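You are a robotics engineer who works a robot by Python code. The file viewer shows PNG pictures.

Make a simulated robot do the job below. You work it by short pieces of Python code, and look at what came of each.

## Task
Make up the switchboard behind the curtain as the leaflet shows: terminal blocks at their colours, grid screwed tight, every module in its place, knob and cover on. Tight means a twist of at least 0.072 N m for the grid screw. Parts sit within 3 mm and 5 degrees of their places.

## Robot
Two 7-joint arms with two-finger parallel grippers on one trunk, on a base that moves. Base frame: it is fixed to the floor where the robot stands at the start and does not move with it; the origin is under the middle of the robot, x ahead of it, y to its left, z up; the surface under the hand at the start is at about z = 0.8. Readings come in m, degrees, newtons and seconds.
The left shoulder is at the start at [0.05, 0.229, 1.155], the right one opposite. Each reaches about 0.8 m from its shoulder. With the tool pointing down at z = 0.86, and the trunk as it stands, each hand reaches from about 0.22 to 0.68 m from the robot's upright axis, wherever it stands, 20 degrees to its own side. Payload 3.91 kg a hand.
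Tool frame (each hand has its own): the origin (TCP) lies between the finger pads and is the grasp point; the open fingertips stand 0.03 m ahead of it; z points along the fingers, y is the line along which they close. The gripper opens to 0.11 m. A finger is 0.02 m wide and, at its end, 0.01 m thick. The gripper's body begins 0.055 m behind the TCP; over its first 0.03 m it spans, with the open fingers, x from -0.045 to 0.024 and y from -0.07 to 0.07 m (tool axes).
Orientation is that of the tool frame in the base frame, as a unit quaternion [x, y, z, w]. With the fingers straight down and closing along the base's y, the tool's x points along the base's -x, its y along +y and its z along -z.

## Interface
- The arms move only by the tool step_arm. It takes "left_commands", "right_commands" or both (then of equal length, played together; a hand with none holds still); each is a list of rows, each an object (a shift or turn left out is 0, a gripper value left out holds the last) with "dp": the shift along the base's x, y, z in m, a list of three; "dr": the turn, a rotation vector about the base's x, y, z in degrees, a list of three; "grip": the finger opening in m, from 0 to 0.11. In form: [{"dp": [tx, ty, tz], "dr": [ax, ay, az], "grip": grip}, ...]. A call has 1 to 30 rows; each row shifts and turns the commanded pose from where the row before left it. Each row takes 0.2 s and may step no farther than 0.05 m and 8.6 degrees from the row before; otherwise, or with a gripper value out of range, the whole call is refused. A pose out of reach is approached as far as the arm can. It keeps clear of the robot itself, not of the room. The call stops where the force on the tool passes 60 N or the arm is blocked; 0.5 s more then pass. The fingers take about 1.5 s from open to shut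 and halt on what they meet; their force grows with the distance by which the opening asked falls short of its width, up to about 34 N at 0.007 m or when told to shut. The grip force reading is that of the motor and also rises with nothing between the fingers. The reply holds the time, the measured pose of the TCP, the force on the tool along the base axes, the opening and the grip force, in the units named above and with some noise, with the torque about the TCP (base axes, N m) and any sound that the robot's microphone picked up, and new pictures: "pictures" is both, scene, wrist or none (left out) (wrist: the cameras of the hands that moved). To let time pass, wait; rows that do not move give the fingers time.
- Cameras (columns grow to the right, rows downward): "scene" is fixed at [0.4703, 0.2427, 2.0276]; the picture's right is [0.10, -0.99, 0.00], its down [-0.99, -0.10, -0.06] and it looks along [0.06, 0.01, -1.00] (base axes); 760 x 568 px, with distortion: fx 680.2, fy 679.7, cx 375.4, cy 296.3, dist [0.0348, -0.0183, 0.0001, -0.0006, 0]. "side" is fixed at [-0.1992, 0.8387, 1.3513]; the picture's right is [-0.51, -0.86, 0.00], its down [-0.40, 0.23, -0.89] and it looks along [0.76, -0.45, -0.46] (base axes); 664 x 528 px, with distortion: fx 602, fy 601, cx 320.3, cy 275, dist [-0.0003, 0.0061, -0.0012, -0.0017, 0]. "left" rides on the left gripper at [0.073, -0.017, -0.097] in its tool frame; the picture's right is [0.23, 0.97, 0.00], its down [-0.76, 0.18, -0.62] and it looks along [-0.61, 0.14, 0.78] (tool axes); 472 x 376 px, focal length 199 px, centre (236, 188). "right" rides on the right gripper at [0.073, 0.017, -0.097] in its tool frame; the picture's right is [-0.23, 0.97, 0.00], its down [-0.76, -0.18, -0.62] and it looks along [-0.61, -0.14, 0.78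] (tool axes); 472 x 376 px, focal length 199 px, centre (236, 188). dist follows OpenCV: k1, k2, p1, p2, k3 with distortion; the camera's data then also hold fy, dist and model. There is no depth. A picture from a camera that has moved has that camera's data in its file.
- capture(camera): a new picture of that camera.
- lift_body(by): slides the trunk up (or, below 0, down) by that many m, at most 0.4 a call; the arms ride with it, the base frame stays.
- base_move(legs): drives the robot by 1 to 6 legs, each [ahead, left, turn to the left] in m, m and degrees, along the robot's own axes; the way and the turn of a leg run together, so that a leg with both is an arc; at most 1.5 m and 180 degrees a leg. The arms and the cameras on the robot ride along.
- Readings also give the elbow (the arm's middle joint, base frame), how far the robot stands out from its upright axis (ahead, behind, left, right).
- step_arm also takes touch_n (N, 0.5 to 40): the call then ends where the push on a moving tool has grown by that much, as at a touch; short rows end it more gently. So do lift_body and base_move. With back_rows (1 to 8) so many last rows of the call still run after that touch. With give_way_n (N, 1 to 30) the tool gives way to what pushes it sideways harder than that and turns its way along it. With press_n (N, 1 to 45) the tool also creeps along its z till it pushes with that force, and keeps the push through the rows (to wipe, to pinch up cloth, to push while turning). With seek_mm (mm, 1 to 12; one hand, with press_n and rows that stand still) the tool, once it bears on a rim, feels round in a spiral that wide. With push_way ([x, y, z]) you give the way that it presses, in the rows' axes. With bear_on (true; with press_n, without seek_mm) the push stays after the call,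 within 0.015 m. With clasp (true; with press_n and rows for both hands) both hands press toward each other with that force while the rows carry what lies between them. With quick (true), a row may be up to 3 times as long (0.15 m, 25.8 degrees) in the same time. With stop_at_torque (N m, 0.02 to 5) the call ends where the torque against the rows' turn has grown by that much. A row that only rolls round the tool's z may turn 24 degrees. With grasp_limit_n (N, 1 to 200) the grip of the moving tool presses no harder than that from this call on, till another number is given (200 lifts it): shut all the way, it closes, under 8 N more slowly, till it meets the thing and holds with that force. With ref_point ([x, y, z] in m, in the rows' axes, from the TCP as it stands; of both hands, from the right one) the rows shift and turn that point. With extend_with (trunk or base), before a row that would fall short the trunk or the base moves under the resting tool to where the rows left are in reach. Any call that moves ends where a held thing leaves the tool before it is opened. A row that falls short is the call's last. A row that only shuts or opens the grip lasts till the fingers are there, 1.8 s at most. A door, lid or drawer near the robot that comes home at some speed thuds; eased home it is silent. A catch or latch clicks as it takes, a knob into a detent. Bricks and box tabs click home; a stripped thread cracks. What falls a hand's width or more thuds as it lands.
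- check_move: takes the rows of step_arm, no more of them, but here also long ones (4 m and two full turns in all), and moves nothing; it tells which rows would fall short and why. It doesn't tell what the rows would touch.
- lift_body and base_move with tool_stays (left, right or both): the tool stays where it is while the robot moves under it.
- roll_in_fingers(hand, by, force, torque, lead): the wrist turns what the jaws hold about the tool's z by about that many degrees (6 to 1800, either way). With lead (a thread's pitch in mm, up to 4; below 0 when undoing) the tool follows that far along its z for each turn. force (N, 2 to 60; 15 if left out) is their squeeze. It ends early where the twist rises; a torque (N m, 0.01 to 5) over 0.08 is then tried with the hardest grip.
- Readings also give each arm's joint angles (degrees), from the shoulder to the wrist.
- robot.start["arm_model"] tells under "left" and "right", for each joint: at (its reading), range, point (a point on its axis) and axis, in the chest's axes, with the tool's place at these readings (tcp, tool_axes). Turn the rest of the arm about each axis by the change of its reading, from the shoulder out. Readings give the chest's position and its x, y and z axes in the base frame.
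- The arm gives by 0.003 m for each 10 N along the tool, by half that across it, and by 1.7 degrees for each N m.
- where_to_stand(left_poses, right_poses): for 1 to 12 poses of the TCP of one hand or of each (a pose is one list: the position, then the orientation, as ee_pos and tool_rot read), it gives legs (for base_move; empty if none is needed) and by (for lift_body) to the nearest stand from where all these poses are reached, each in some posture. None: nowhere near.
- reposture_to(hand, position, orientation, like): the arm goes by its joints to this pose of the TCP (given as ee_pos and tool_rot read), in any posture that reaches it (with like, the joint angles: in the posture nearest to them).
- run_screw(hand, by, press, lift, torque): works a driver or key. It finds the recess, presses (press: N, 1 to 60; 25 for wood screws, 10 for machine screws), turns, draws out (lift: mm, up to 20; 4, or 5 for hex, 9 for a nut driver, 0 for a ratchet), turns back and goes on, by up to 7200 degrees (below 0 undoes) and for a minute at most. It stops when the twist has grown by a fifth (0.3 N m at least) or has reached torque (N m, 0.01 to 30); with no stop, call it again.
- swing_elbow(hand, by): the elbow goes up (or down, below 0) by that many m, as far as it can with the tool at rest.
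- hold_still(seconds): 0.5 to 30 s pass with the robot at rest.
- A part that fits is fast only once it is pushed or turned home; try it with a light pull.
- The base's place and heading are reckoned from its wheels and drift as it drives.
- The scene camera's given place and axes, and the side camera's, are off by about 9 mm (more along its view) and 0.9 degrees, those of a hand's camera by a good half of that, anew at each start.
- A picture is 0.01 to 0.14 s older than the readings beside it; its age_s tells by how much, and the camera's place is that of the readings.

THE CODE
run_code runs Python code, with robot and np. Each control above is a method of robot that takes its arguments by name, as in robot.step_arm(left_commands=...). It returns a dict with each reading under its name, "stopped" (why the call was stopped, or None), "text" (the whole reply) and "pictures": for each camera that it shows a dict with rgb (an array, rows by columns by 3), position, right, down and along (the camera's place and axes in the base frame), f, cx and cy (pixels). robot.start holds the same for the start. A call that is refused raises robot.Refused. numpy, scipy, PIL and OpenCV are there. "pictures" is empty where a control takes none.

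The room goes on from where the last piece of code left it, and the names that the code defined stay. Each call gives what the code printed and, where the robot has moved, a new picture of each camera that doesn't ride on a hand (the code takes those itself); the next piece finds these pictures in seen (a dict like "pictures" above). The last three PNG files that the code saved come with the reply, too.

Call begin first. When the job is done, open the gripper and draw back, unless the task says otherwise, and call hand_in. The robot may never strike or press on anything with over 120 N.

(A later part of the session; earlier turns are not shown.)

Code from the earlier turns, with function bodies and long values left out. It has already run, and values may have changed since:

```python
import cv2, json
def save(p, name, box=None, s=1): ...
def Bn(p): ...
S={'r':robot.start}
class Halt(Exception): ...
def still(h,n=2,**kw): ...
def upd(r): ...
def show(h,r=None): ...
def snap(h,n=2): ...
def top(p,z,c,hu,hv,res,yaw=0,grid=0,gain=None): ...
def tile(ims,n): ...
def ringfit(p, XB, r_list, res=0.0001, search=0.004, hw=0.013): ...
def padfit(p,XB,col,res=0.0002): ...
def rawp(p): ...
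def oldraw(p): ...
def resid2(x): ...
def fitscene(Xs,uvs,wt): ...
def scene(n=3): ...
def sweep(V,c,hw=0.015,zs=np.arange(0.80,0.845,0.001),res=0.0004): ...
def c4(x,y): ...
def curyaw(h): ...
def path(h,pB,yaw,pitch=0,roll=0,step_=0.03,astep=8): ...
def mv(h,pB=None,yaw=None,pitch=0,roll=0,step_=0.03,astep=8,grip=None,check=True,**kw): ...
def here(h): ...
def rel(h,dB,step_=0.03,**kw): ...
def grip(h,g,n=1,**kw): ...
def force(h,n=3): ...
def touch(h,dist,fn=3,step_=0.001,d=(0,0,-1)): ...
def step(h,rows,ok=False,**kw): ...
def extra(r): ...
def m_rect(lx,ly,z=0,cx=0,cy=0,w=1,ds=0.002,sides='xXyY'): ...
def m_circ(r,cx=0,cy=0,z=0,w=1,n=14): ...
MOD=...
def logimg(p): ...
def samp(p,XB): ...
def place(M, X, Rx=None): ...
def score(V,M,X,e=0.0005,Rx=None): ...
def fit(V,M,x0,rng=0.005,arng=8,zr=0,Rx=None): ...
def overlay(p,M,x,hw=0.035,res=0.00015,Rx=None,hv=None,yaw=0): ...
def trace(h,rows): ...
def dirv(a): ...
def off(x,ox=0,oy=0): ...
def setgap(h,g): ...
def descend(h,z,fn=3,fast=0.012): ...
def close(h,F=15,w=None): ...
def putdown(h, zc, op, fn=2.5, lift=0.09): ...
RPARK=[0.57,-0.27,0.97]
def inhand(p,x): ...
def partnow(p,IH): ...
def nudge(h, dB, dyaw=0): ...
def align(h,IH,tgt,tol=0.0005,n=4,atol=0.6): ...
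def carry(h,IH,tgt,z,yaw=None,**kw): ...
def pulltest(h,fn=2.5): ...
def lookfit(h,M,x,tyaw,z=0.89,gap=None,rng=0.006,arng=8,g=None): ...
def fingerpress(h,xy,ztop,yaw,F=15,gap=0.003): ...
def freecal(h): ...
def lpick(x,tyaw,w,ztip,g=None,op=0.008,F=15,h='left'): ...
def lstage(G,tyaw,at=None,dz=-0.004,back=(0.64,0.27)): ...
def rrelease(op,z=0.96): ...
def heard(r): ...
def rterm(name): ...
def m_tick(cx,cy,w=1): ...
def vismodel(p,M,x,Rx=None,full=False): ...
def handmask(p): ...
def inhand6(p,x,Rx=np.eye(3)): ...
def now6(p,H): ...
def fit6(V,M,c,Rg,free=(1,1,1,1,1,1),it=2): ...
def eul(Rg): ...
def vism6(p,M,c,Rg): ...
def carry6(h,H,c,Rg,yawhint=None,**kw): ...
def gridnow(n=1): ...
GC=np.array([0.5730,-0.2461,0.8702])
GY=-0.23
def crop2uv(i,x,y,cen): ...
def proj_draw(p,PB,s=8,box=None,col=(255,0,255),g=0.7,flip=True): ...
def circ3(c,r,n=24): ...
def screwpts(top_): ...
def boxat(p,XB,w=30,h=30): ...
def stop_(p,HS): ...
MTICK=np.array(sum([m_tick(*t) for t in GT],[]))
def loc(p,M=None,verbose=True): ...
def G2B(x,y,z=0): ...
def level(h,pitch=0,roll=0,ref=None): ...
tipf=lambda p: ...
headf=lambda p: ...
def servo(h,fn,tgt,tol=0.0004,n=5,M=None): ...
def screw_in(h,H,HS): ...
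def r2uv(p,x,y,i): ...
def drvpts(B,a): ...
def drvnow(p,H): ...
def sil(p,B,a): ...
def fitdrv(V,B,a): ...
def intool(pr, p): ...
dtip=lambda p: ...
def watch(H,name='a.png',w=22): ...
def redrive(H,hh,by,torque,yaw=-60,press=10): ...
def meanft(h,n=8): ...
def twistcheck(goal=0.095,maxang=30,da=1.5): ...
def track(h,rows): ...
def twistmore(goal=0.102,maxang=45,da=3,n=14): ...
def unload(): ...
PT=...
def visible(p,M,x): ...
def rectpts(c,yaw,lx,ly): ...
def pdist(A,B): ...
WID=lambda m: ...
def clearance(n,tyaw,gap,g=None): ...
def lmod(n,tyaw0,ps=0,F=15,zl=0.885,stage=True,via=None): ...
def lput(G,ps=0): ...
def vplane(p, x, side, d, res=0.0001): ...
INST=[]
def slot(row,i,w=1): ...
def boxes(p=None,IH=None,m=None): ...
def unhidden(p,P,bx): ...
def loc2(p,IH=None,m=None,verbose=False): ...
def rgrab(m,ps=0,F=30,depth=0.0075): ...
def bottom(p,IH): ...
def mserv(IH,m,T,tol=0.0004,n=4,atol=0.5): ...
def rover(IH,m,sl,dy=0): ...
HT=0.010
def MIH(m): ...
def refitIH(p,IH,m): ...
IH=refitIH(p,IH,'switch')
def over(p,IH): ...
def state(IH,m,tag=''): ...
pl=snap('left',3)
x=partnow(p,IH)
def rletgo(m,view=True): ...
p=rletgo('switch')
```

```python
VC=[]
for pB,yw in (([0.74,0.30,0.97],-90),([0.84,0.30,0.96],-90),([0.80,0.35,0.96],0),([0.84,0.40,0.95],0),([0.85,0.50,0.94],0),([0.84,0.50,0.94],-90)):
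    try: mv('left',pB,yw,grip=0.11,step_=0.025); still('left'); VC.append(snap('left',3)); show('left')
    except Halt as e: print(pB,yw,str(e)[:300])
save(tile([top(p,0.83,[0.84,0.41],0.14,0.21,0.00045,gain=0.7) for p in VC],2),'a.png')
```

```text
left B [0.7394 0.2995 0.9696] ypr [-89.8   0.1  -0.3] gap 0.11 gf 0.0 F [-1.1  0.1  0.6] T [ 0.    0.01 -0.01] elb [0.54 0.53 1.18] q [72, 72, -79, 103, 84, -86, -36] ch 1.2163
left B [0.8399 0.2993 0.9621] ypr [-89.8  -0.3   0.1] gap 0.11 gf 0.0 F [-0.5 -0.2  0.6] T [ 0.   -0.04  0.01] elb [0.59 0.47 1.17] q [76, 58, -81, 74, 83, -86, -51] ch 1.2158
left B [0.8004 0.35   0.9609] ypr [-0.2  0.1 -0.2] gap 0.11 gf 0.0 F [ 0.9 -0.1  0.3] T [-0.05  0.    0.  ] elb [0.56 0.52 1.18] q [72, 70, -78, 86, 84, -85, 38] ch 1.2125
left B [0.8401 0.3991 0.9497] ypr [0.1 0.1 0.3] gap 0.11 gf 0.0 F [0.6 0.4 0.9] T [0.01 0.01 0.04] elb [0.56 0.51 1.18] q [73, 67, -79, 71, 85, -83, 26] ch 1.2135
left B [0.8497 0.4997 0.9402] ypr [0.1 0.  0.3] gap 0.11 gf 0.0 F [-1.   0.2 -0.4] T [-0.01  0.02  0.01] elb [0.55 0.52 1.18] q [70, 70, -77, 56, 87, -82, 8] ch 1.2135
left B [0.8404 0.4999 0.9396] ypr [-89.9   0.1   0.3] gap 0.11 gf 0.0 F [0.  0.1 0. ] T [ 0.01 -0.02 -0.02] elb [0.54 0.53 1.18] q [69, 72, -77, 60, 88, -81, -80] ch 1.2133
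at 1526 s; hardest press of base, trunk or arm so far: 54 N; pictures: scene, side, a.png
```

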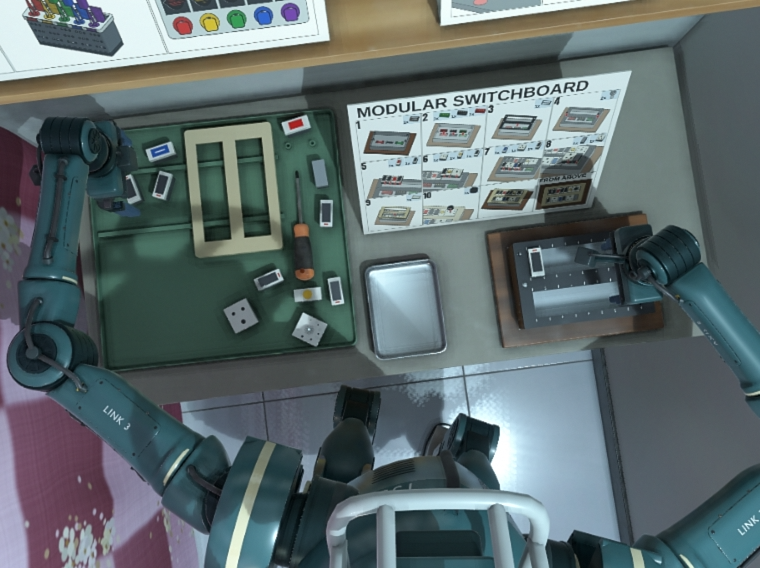

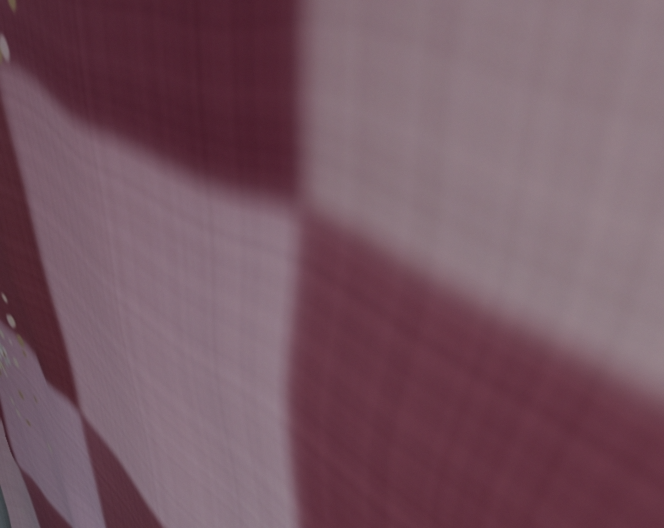

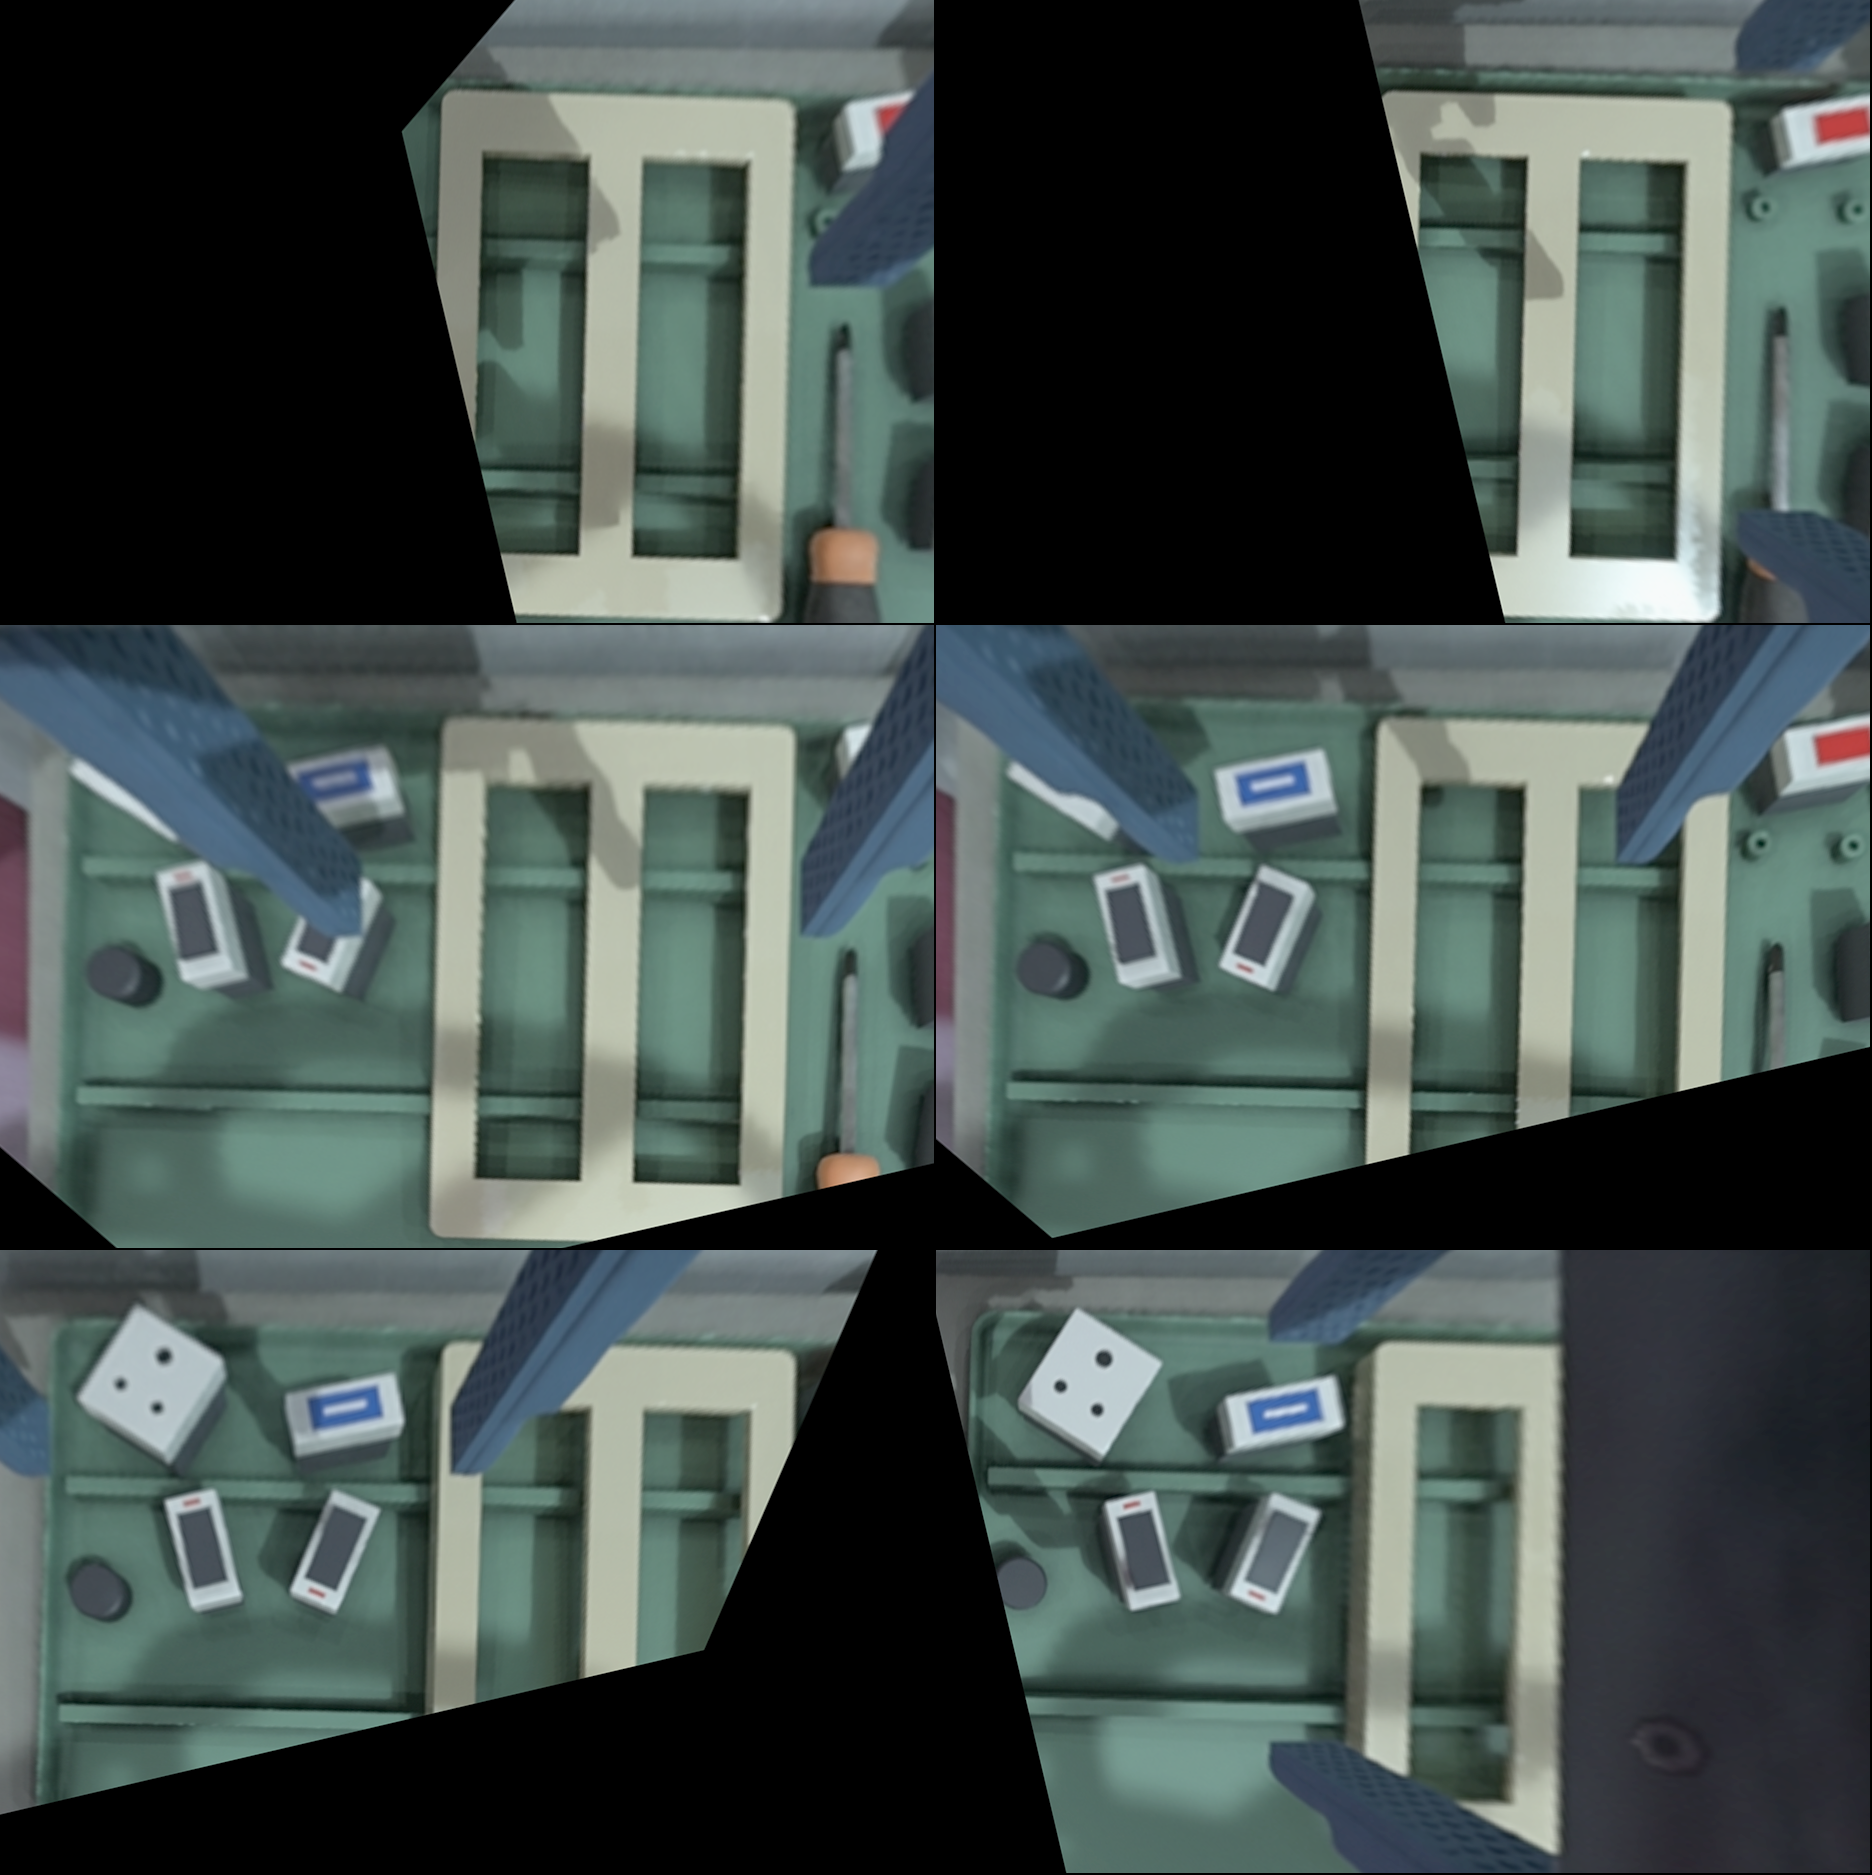

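```python
def mcover(a=0.0245,c=0.036,L=0.0905,ox=0.079,oy=0.117,outer=True):
    o=m_rect(2*a,2*L,cx=c,ds=0.004)+m_rect(2*a,2*L,cx=-c,ds=0.004)
    if outer: o+=[q for q in m_rect(2*ox,2*oy,ds=0.004) if abs(q[0])<ox-0.008 or abs(q[1])<oy-0.008]
    return np.array(o)
def facing(p,M,x,inner):
    # edges whose wall is turned away from the camera give a clean silhouette
    P,N=place(M,x); d=((Bn(p['position'])-P)*N).sum(1); return M[np.where(inner(M),d>0,d<0)]
inn=lambda M:(np.abs(M[:,0])<0.07)&(np.abs(M[:,1])<0.10)
xc=np.array([0.8205,0.3445,0.830,88.5]); MC=mcover()
def cscore(x,M,V,e=0.0006):
    t=0;n=0
    for p in V:
        Mv=facing(p,vismodel(p,M,xc),xc,inn); t=t+score([p],Mv,x,e)*len(Mv); n+=len(Mv)
    return t/n
from scipy.optimize import minimize
def cf(y,e): return -cscore(xc+np.r_[y[:3]*1e-3,y[3]*0.3],mcover(0.0245+y[4]*1e-3,0.036+y[5]*1e-3,0.0905+y[6]*1e-3,0.079+y[7]*1e-3,0.117+y[8]*1e-3),VC[:5],e)
y=np.zeros(9)
for e in (0.0015,0.0007,0.0005):
    s=minimize(cf,y,args=(e,),method='Powell',options=dict(xtol=0.05,ftol=1e-4,maxfev=500,direc=np.eye(9)*0.4),bounds=[(-3,3)]*9); y=s.x; print(np.round(y,2),round(-s.fun,3))
xcv=xc+np.r_[y[:3]*1e-3,y[3]*0.3]; MC=mcover(0.0245+y[4]*1e-3,0.036+y[5]*1e-3,0.0905+y[6]*1e-3,0.079+y[7]*1e-3,0.117+y[8]*1e-3); print(xcv)
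save(overlay(VC[2],MC,xcv,0.085,0.00014,hv=0.125,yaw=xcv[3]),'a.png')
ims=[]
for n in ['swA','swB','blue','sock1','red','grey','swC']:
    M=MOD[PT[n][0]]; x=np.array(PT[n][1],float); V=[p for p in VC if visible(p,M,x)]
    if not V: print(n,'unseen'); continue
    x,s=fit(V,M,x,0.004,6,0.0015); PT[n][1]=x; print(n,len(V),np.round(x,4),round(s,2)); ims.append(overlay(V[-1],M,x,0.04,0.0002))
save(tile(ims,4),'b.png')
```

```text
[-0.79  0.43  0.17 -0.11 -0.17 -0.07 -0.53  0.33  0.18] 2.692
[-0.69  0.48  0.2  -0.1  -0.27 -0.07 -0.48  0.34  0.22] 2.122
[-0.66  0.51  0.17 -0.05 -0.3  -0.09 -0.48  0.38  0.19] 1.843
[ 0.8198  0.345   0.8302 88.4845]
swA 3 [ 0.8442  0.5283  0.8357 13.5   ] 1.56
swB 3 [  0.8433   0.4703   0.8358 157.    ] 1.6
blue 3 [  0.9051   0.466    0.8355 100.8   ] 1.38
sock1 2 [  0.9191   0.5512   0.8353 -32.5   ] 1.79
red 1 [ 0.9196  0.2185  0.8394 99.6   ] 1.4
grey 3 [0.8264 0.186  0.8379 2.    ] 1.39
swC 1 [  0.7525   0.186    0.8394 172.3   ] 1.25
at 1526 s; hardest press of base, trunk or arm so far: 54 N; pictures: a.png, b.png
```

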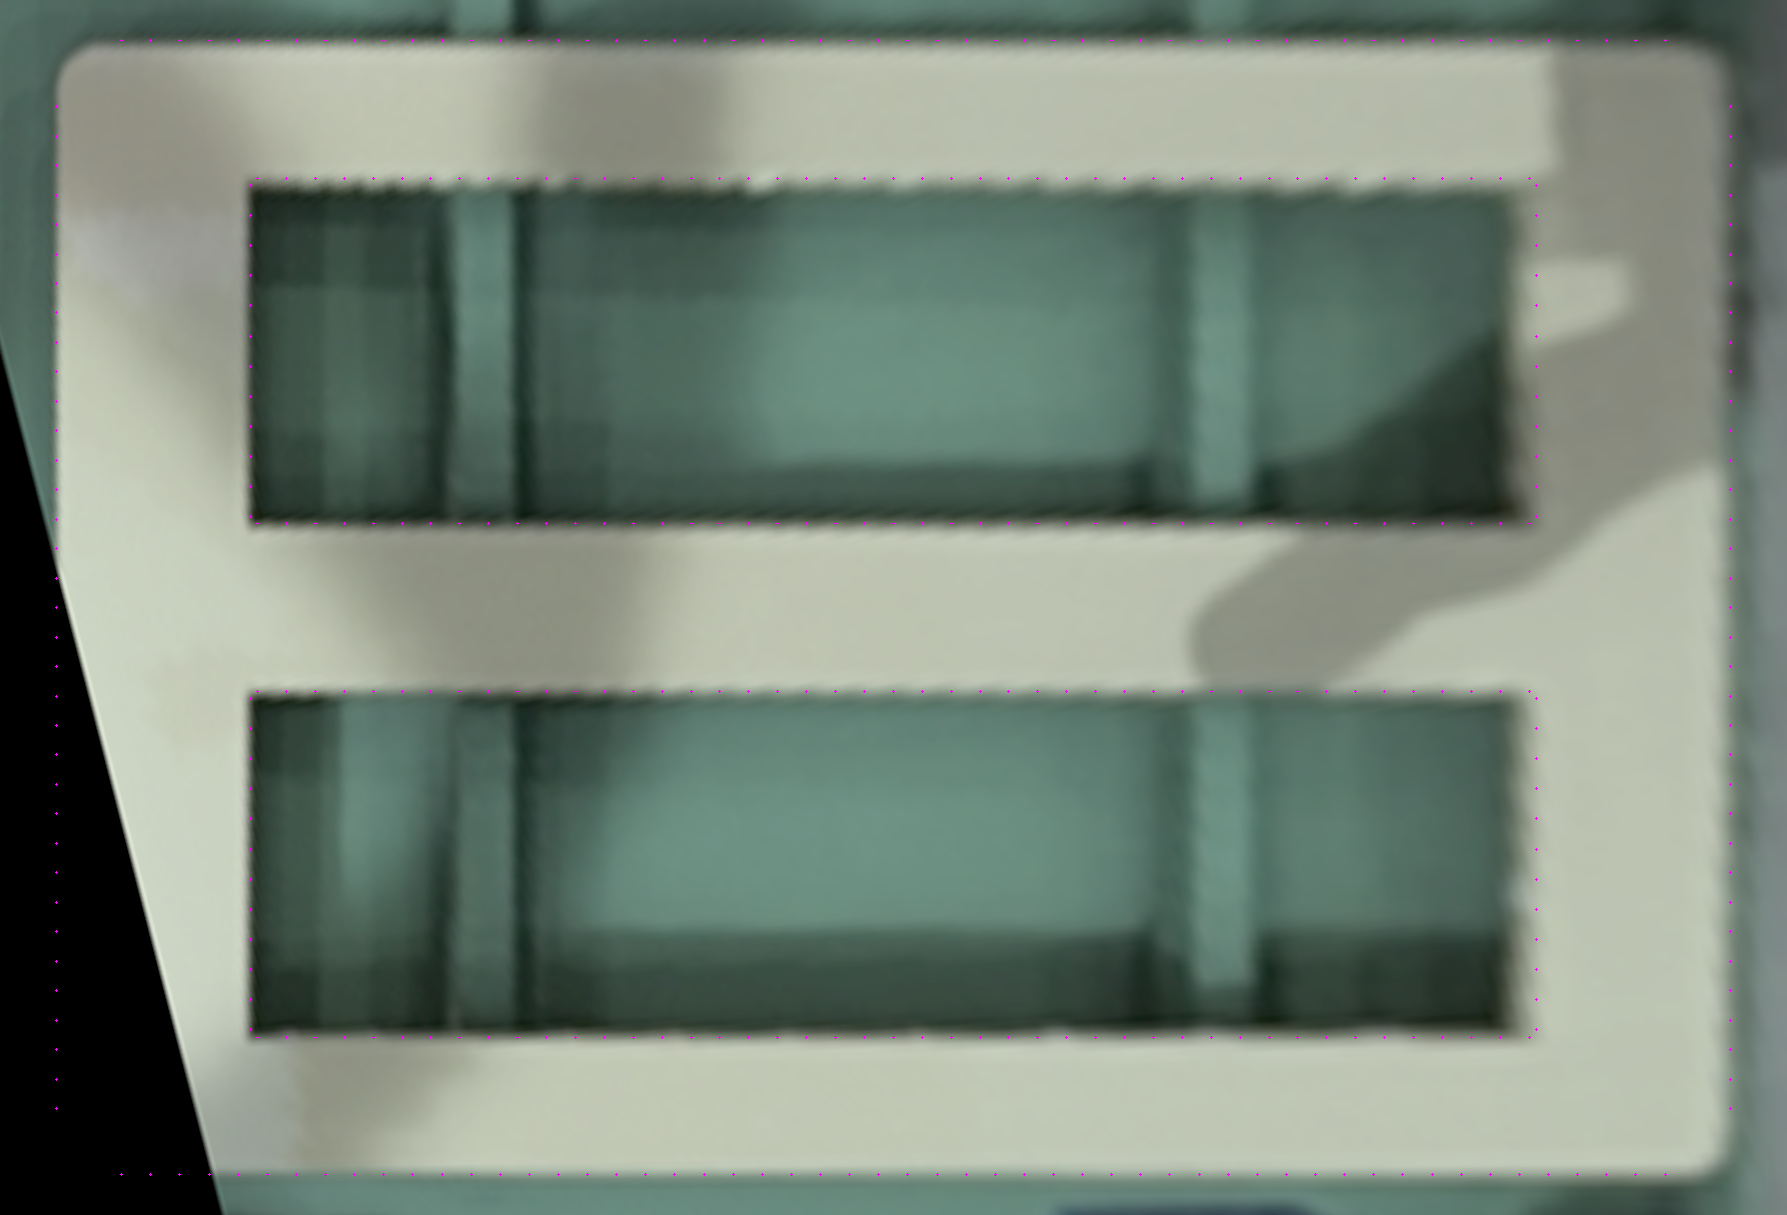

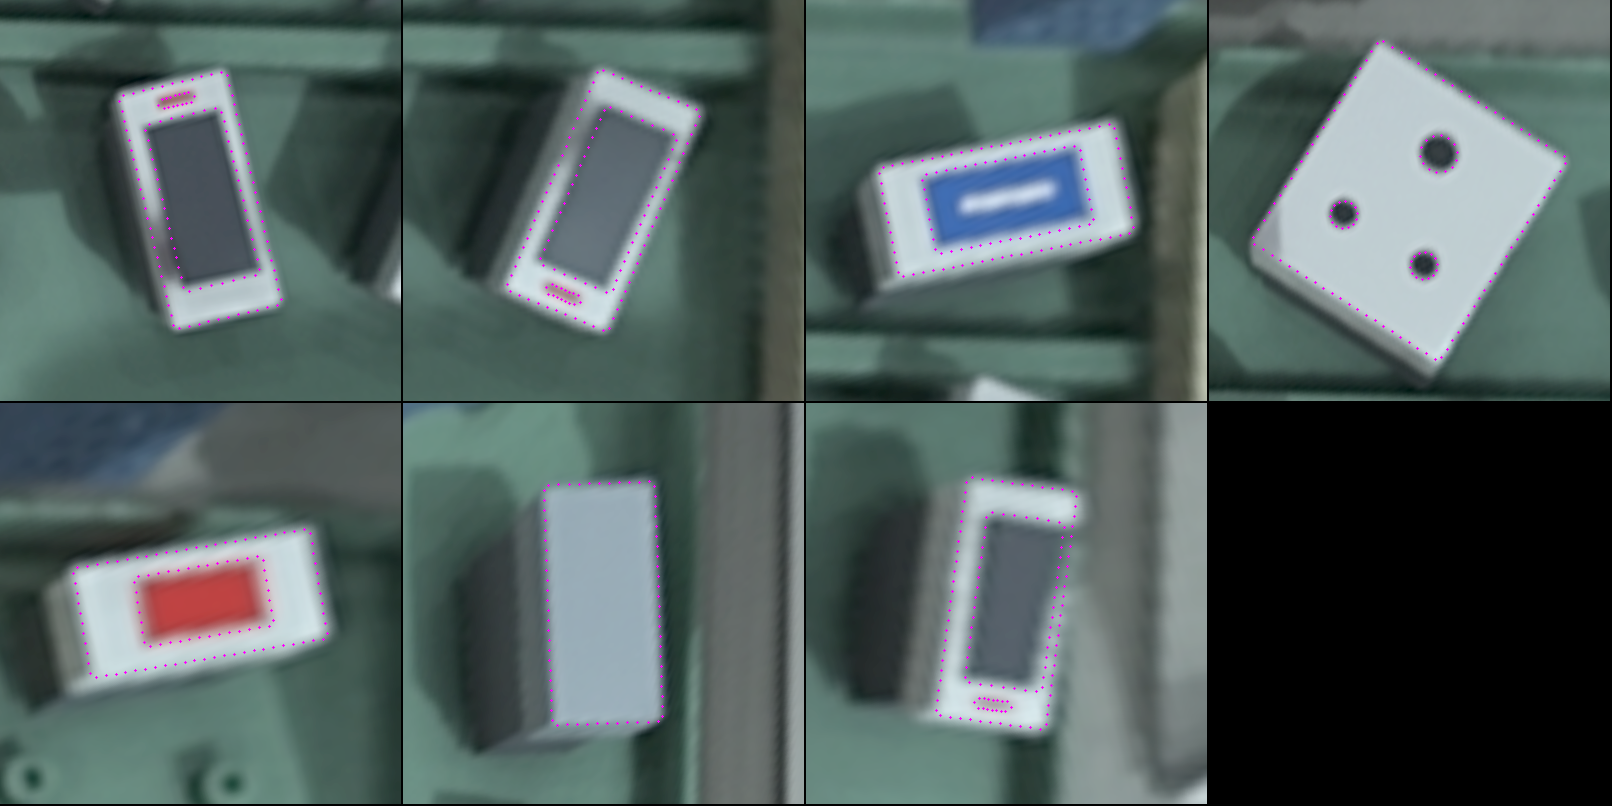

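```python
for n in ['red','grey','swC']:
    M=MOD[PT[n][0]]; x=np.array(PT[n][1],float); x[2]=0.8363; V=[p for p in VC if visible(p,M,x)]; x,s=fit(V,M,x,0.005,4); PT[n][1]=x; print(n,np.round(x,4),round(s,2))
mv('left',[0.72,0.36,0.95],-90,step_=0.025); mv('left',[0.62,0.22,0.95],-90,grip=0.058)
def measure(p,k,verbose=True):
    m,r,y=INST[k]; x0=np.r_[G2B(0.036*r,y,HT),GY]; M=MOD[m]; Mv=vismodel(p,M,x0)
    if m=='switch': Mv=Mv[Mv[:,2]<0.001]
    x,s=fit(p,Mv,x0,0.002,2); d=(x-x0)[:2]; o=np.array([d@dirv(GY),d@dirv(GY+90)])*1e3
    if verbose: print(k,m,'off mm',np.round(o,2),'deg',round(x[3]-GY,1),'s',round(s,2),'n',len(Mv))
    return o,x
ims=[]
for pB,yw in (([0.592,-0.215,0.955],-90),([0.609,-0.19,0.945],-90),([0.60,-0.15,0.955],-270)):
    mv('right',pB,yw,grip=0.11); still('right'); p=loc2(snap('right',4),verbose=True); measure(p,0); x0=np.r_[G2B(0.036,0.07875,HT),GY]; ims.append(overlay(p,MOD['switch'],x0,0.04,0.00012,hv=0.03))
save(tile(ims,3),'a.png'); mv('right',[0.609,-0.19,0.955],-90)
```

```text
red [ 0.921   0.2165  0.8363 99.4   ] 1.38
grey [0.8269 0.1849 0.8363 2.3   ] 1.38
swC [  0.7527   0.1836   0.8363 172.1   ] 1.23
  loc mm [ 0.08 -0.69  0.46] n 206 s 1.86
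0 switch off mm [ 1.1 -0.1] deg 0.2 s 2.45 n 88
  loc mm [-0.12 -0.66 -0.06] n 146 s 1.82
0 switch off mm [1. 0.] deg 0.0 s 2.01 n 88
  loc mm [ 0.52 -0.55 -0.48] n 81 s 2.53
0 switch off mm [ 0.7 -0.1] deg 0.0 s 2.31 n 88
at 1543 s; hardest press of base, trunk or arm so far: 54 N; pictures: scene, side, a.png
```

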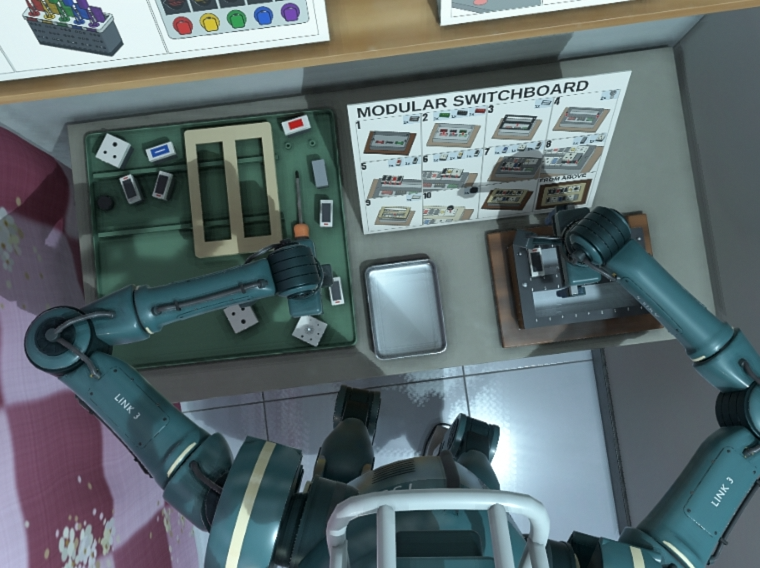

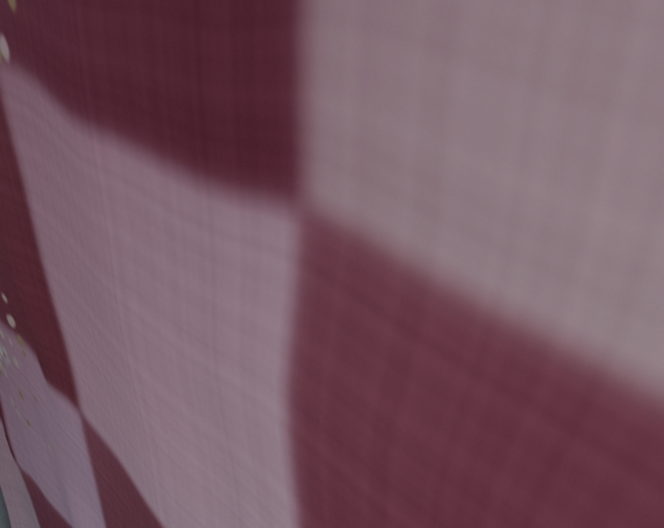

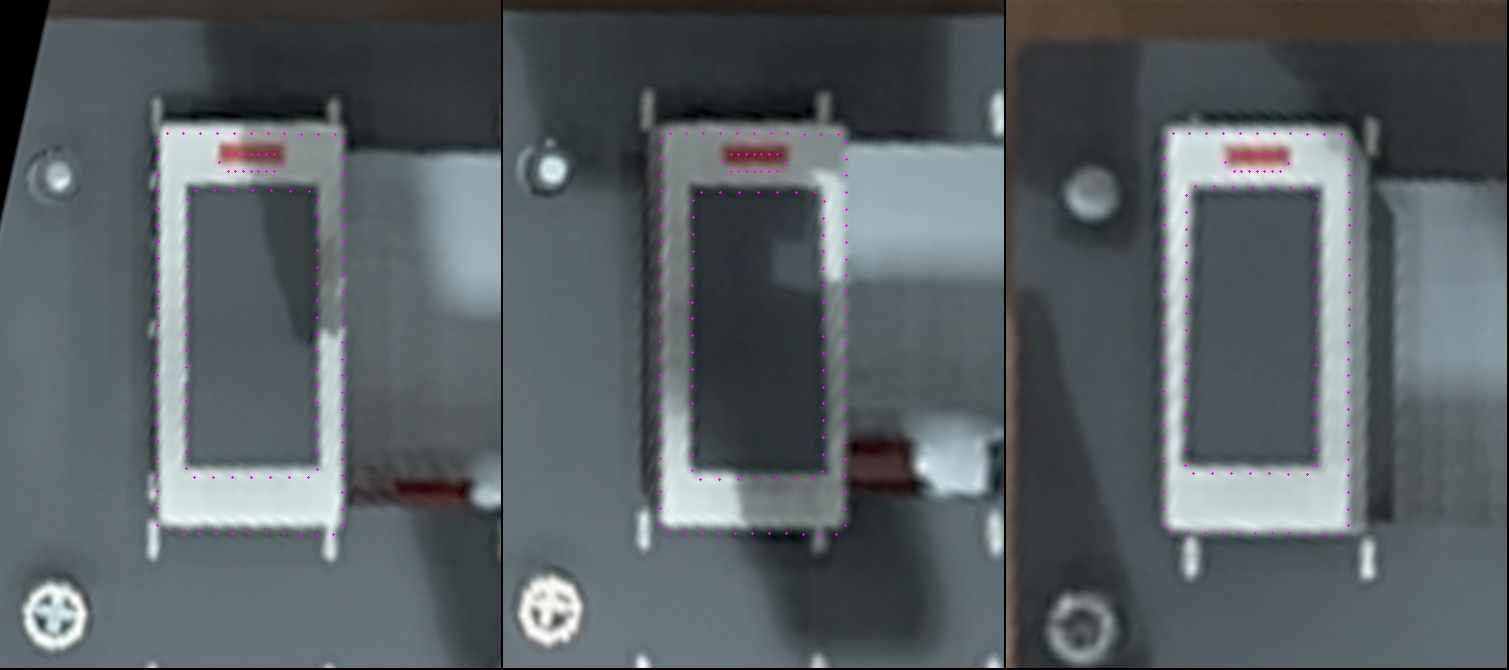

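```python
mv('right',[0.575,-0.26,0.965],-90); still('right'); p=loc2(snap('right',6),verbose=True); print(Bn(p['position'])-GC)
im=top(p,GC[2],G2B(0,0.045),0.08,0.075,0.00012,yaw=GY,gain=0.6).copy()
for x in (0.0143,0.036,0.0577,0.012,0.060):
    for sg in (1,-1): im[int(round((0.08-sg*x)/0.00012)),::6]=(255,255,0) if x in(0.0143,0.0577) else (0,255,255)
for q in MTICK:
    c=(int(round((0.075+0.045-q[1])/0.00012)),int(round((0.08-q[0])/0.00012))); cv2.circle(im,c,1,(255,0,255),-1)
save(im,'a.png')
```

```text
loc mm [ 0.15 -1.04 -0.51] n 184 s 2.08
[0.0244 0.051  0.1855]
at 1545 s; hardest press of base, trunk or arm so far: 54 N; pictures: scene, side, a.png
```

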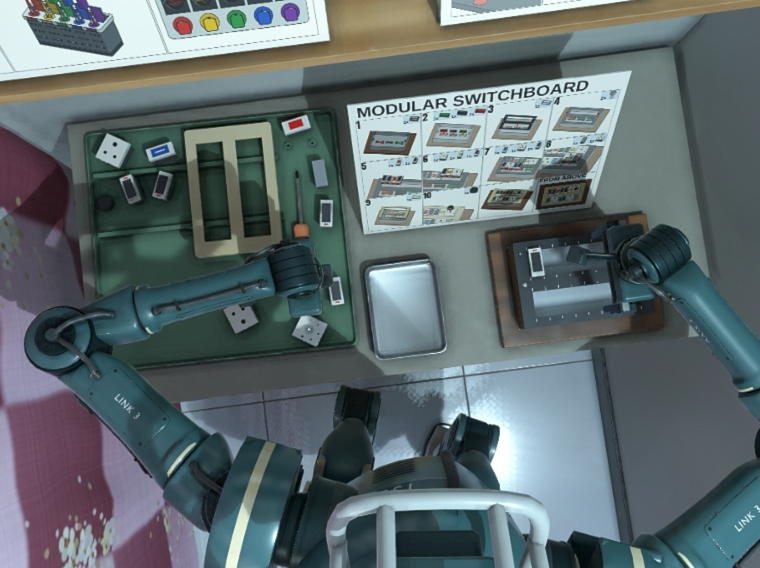

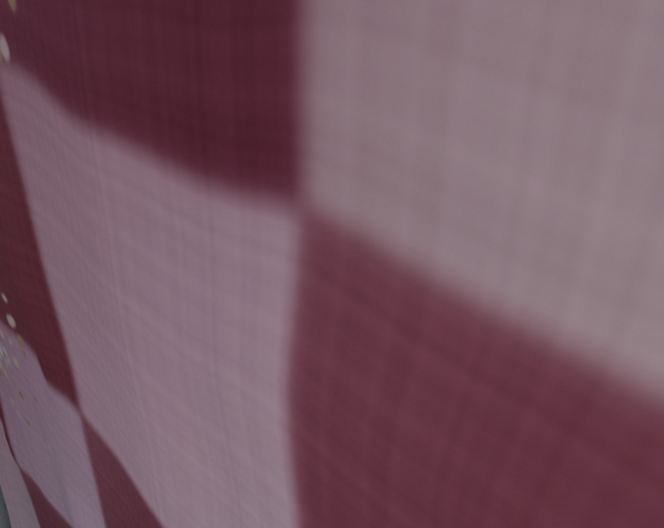

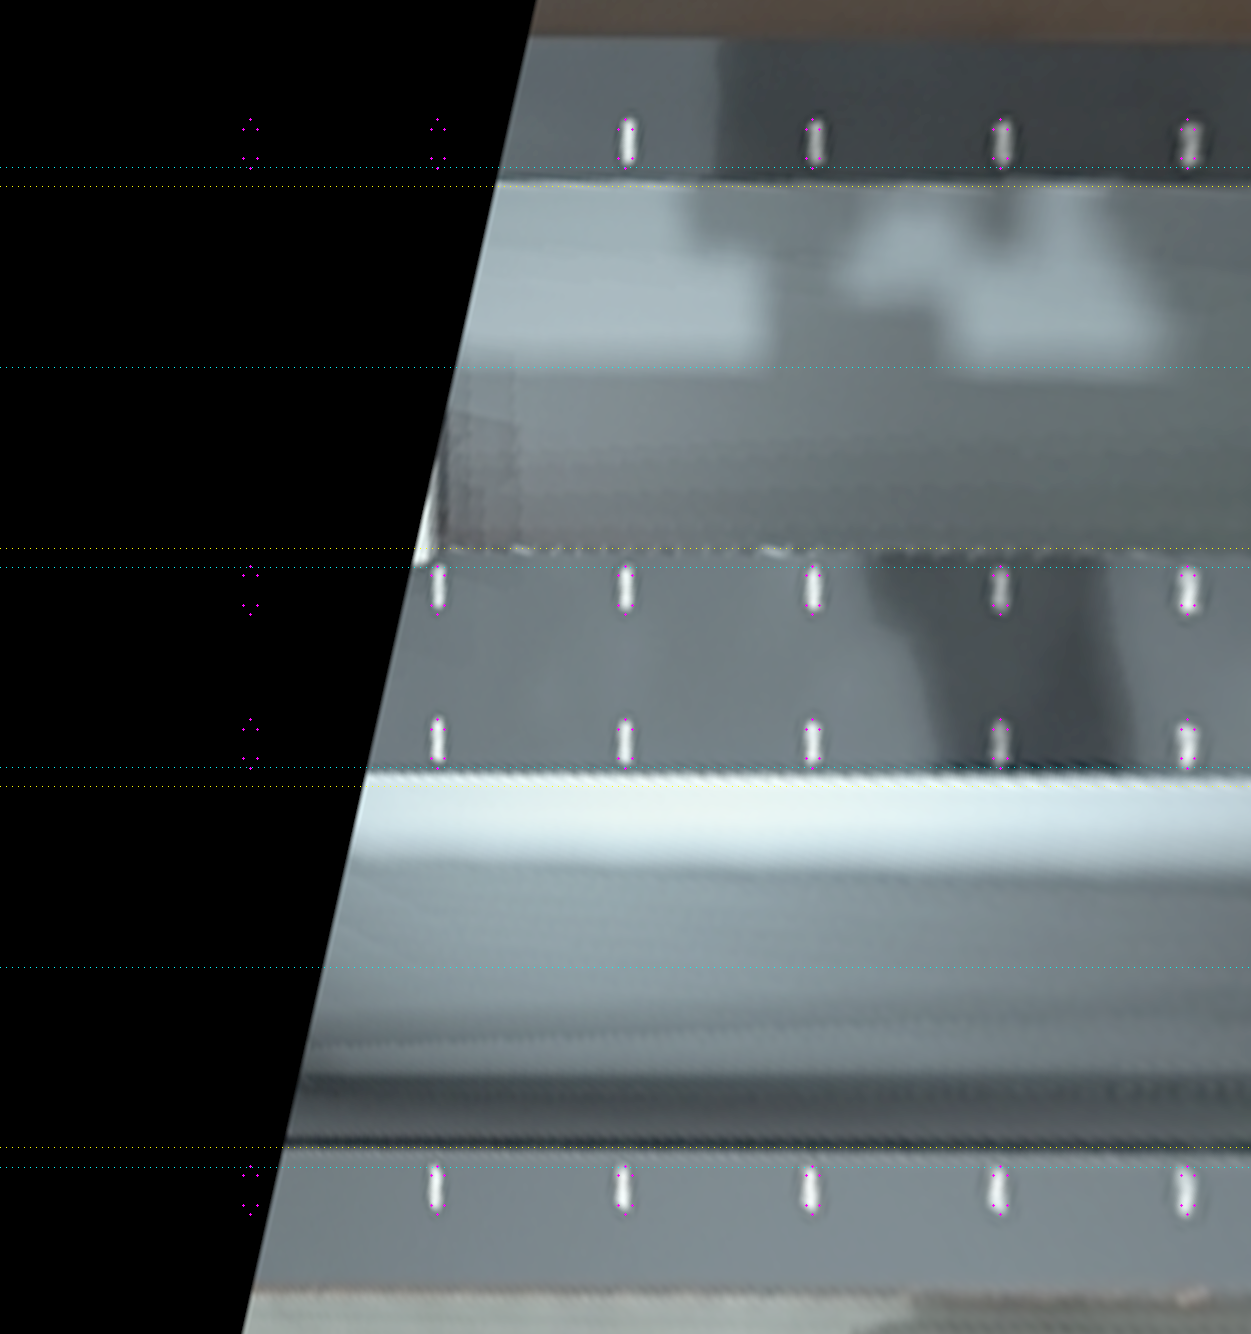

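```python
T=G2B(0.036,0.07875); S['T']=T
mv('right',[T[0]+0.001,T[1],0.945],GY-90.1,grip=0.056); setgap('right',0.056); descend('right',0.9035); still('right')
IH=(np.array([0,0,0.0233]),90.1); INST0=INST.pop(); p=loc2(snap('right',2),IH,'switch'); print('tcp err',np.round((T-Bn(p['tcp']))[:2]*1e3,2),'z',Bn(p['tcp'])[2])
close('right',30,0.048); p=loc2(snap('right',3),IH,'switch'); IH=(np.array([0,0,Bn(p['tcp'])[2]-GC[2]-HT]),90.1); IH=refitIH(p,IH,'switch'); p=state(IH,'switch','gripped')
for i in range(5):
    r=rel('right',[-0.0005,0,0],0.0005); r=still('right',3); F=Bn(r['right_mean force']); p=loc2(snap('right',2),IH,'switch'); e=(T[:2]-partnow(p,IH)[:2])*1e3
    print(i,'F',np.round(F,1),'err',np.round(e,2),'over',round(over(p,IH),1),heard(r))
    if abs(F[0])>5 or e[0]>-0.2: break
```

```text
tcp err [-1.22  0.9 ] z 0.9020455201644887
closed gap 0.047 gf 28.9 F [-1.8 -0.1  0.2]
 in hand [ 1.25  0.   21.73] s 1.18
gripped err mm [-0.75 -0.02] over seat -0.0 F [-3.1 -0.2  0.5] heard []
0 F [-2.7  0.1  0.4] err [-0.68  0.06] over -0.1 []
1 F [-0.4 -0.3  0.2] err [-0.76 -0.05] over 0.0 []
2 F [ 1.9 -2.2  0.3] err [-0.68 -0.1 ] over -0.1 []
3 F [ 3.8 -0.9  0.6] err [-0.53 -0.14] over 0.1 []
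4 F [ 4.2 -0.6 -0.3] err [-0.6  -0.14] over 0.2 []
at 1557 s; hardest press of base, trunk or arm so far: 54 N; pictures: scene, side
```

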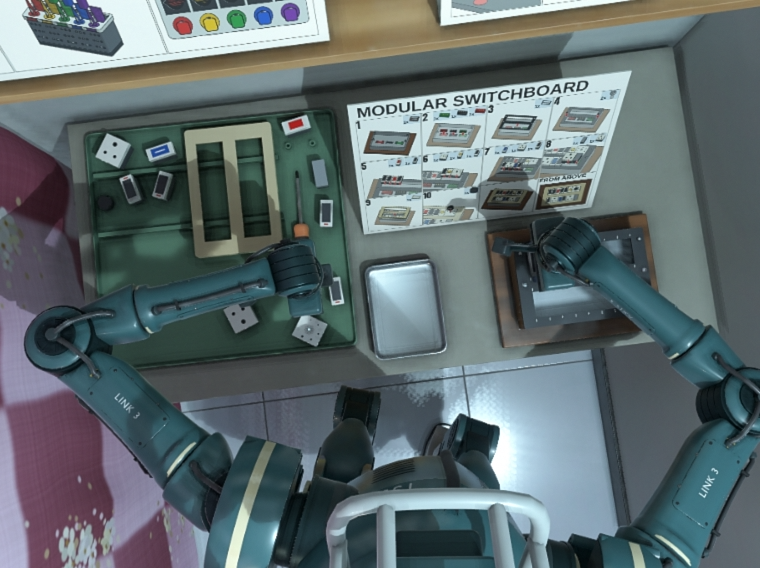

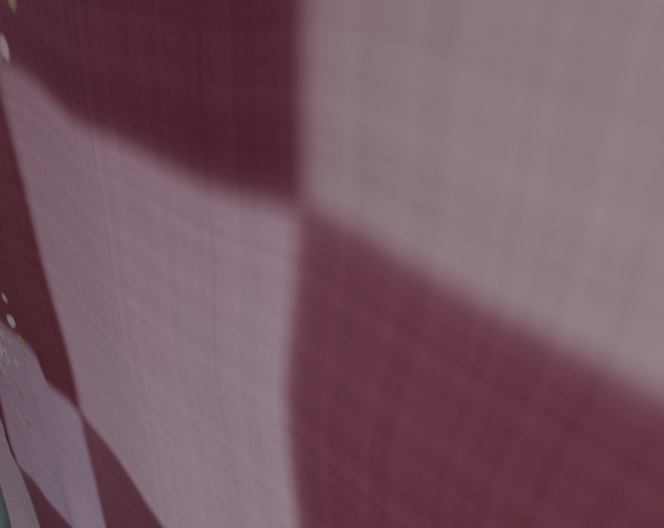

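```python
rel('right',[0.0012,0,0],0.0006); rel('right',[0,0,-0.002],0.0007); print(np.round(Bn(still('right',3)['right_mean force']),1))
grip('right',0.055,1); rel('right',[0,0,0.02],0.005); rel('right',[0,0,0.025],0.015); INST.append(INST0); freecal('right'); p=loc2(snap('right',3)); measure(p,0)
mv('right',RPARK,-90)
print(lmod('swE',91))
show('left'); save(S['iml'],'a.png')
```

```text
[ 1.9 -0.5  3.6]
0 switch off mm [0.9 0. ] deg 0.2 s 2.0 n 88
swE tyaw 91.7 w 0.048 clear (22.0, 'reg')
fit [  0.6109   0.1836   0.8363 182.4   ] 1.55 n 136 136 moved mm [-0.1 -0.7]
red [ 1.01 -0.78]
closed gap 0.0471 gf 12.7 F [ 0.1  0.  -0. ]
held gap 0.0471
   >> stopped in row 8 (left hand): touch
put down at 0.8511 expected 0.851 touch True
0.0
left B [0.6399 0.2689 0.9386] ypr [-90.    0.1   0.1] gap 0.0623 gf 0.1 F [ 0.2 -0.6  0.5] T [-0.02  0.    0.03] elb [0.53 0.55 1.17] q [59, 75, -74, 124, 76, -83, -19] ch 1.2156
at 1593 s; hardest press of base, trunk or arm so far: 54 N; pictures: scene, side, a.png
```

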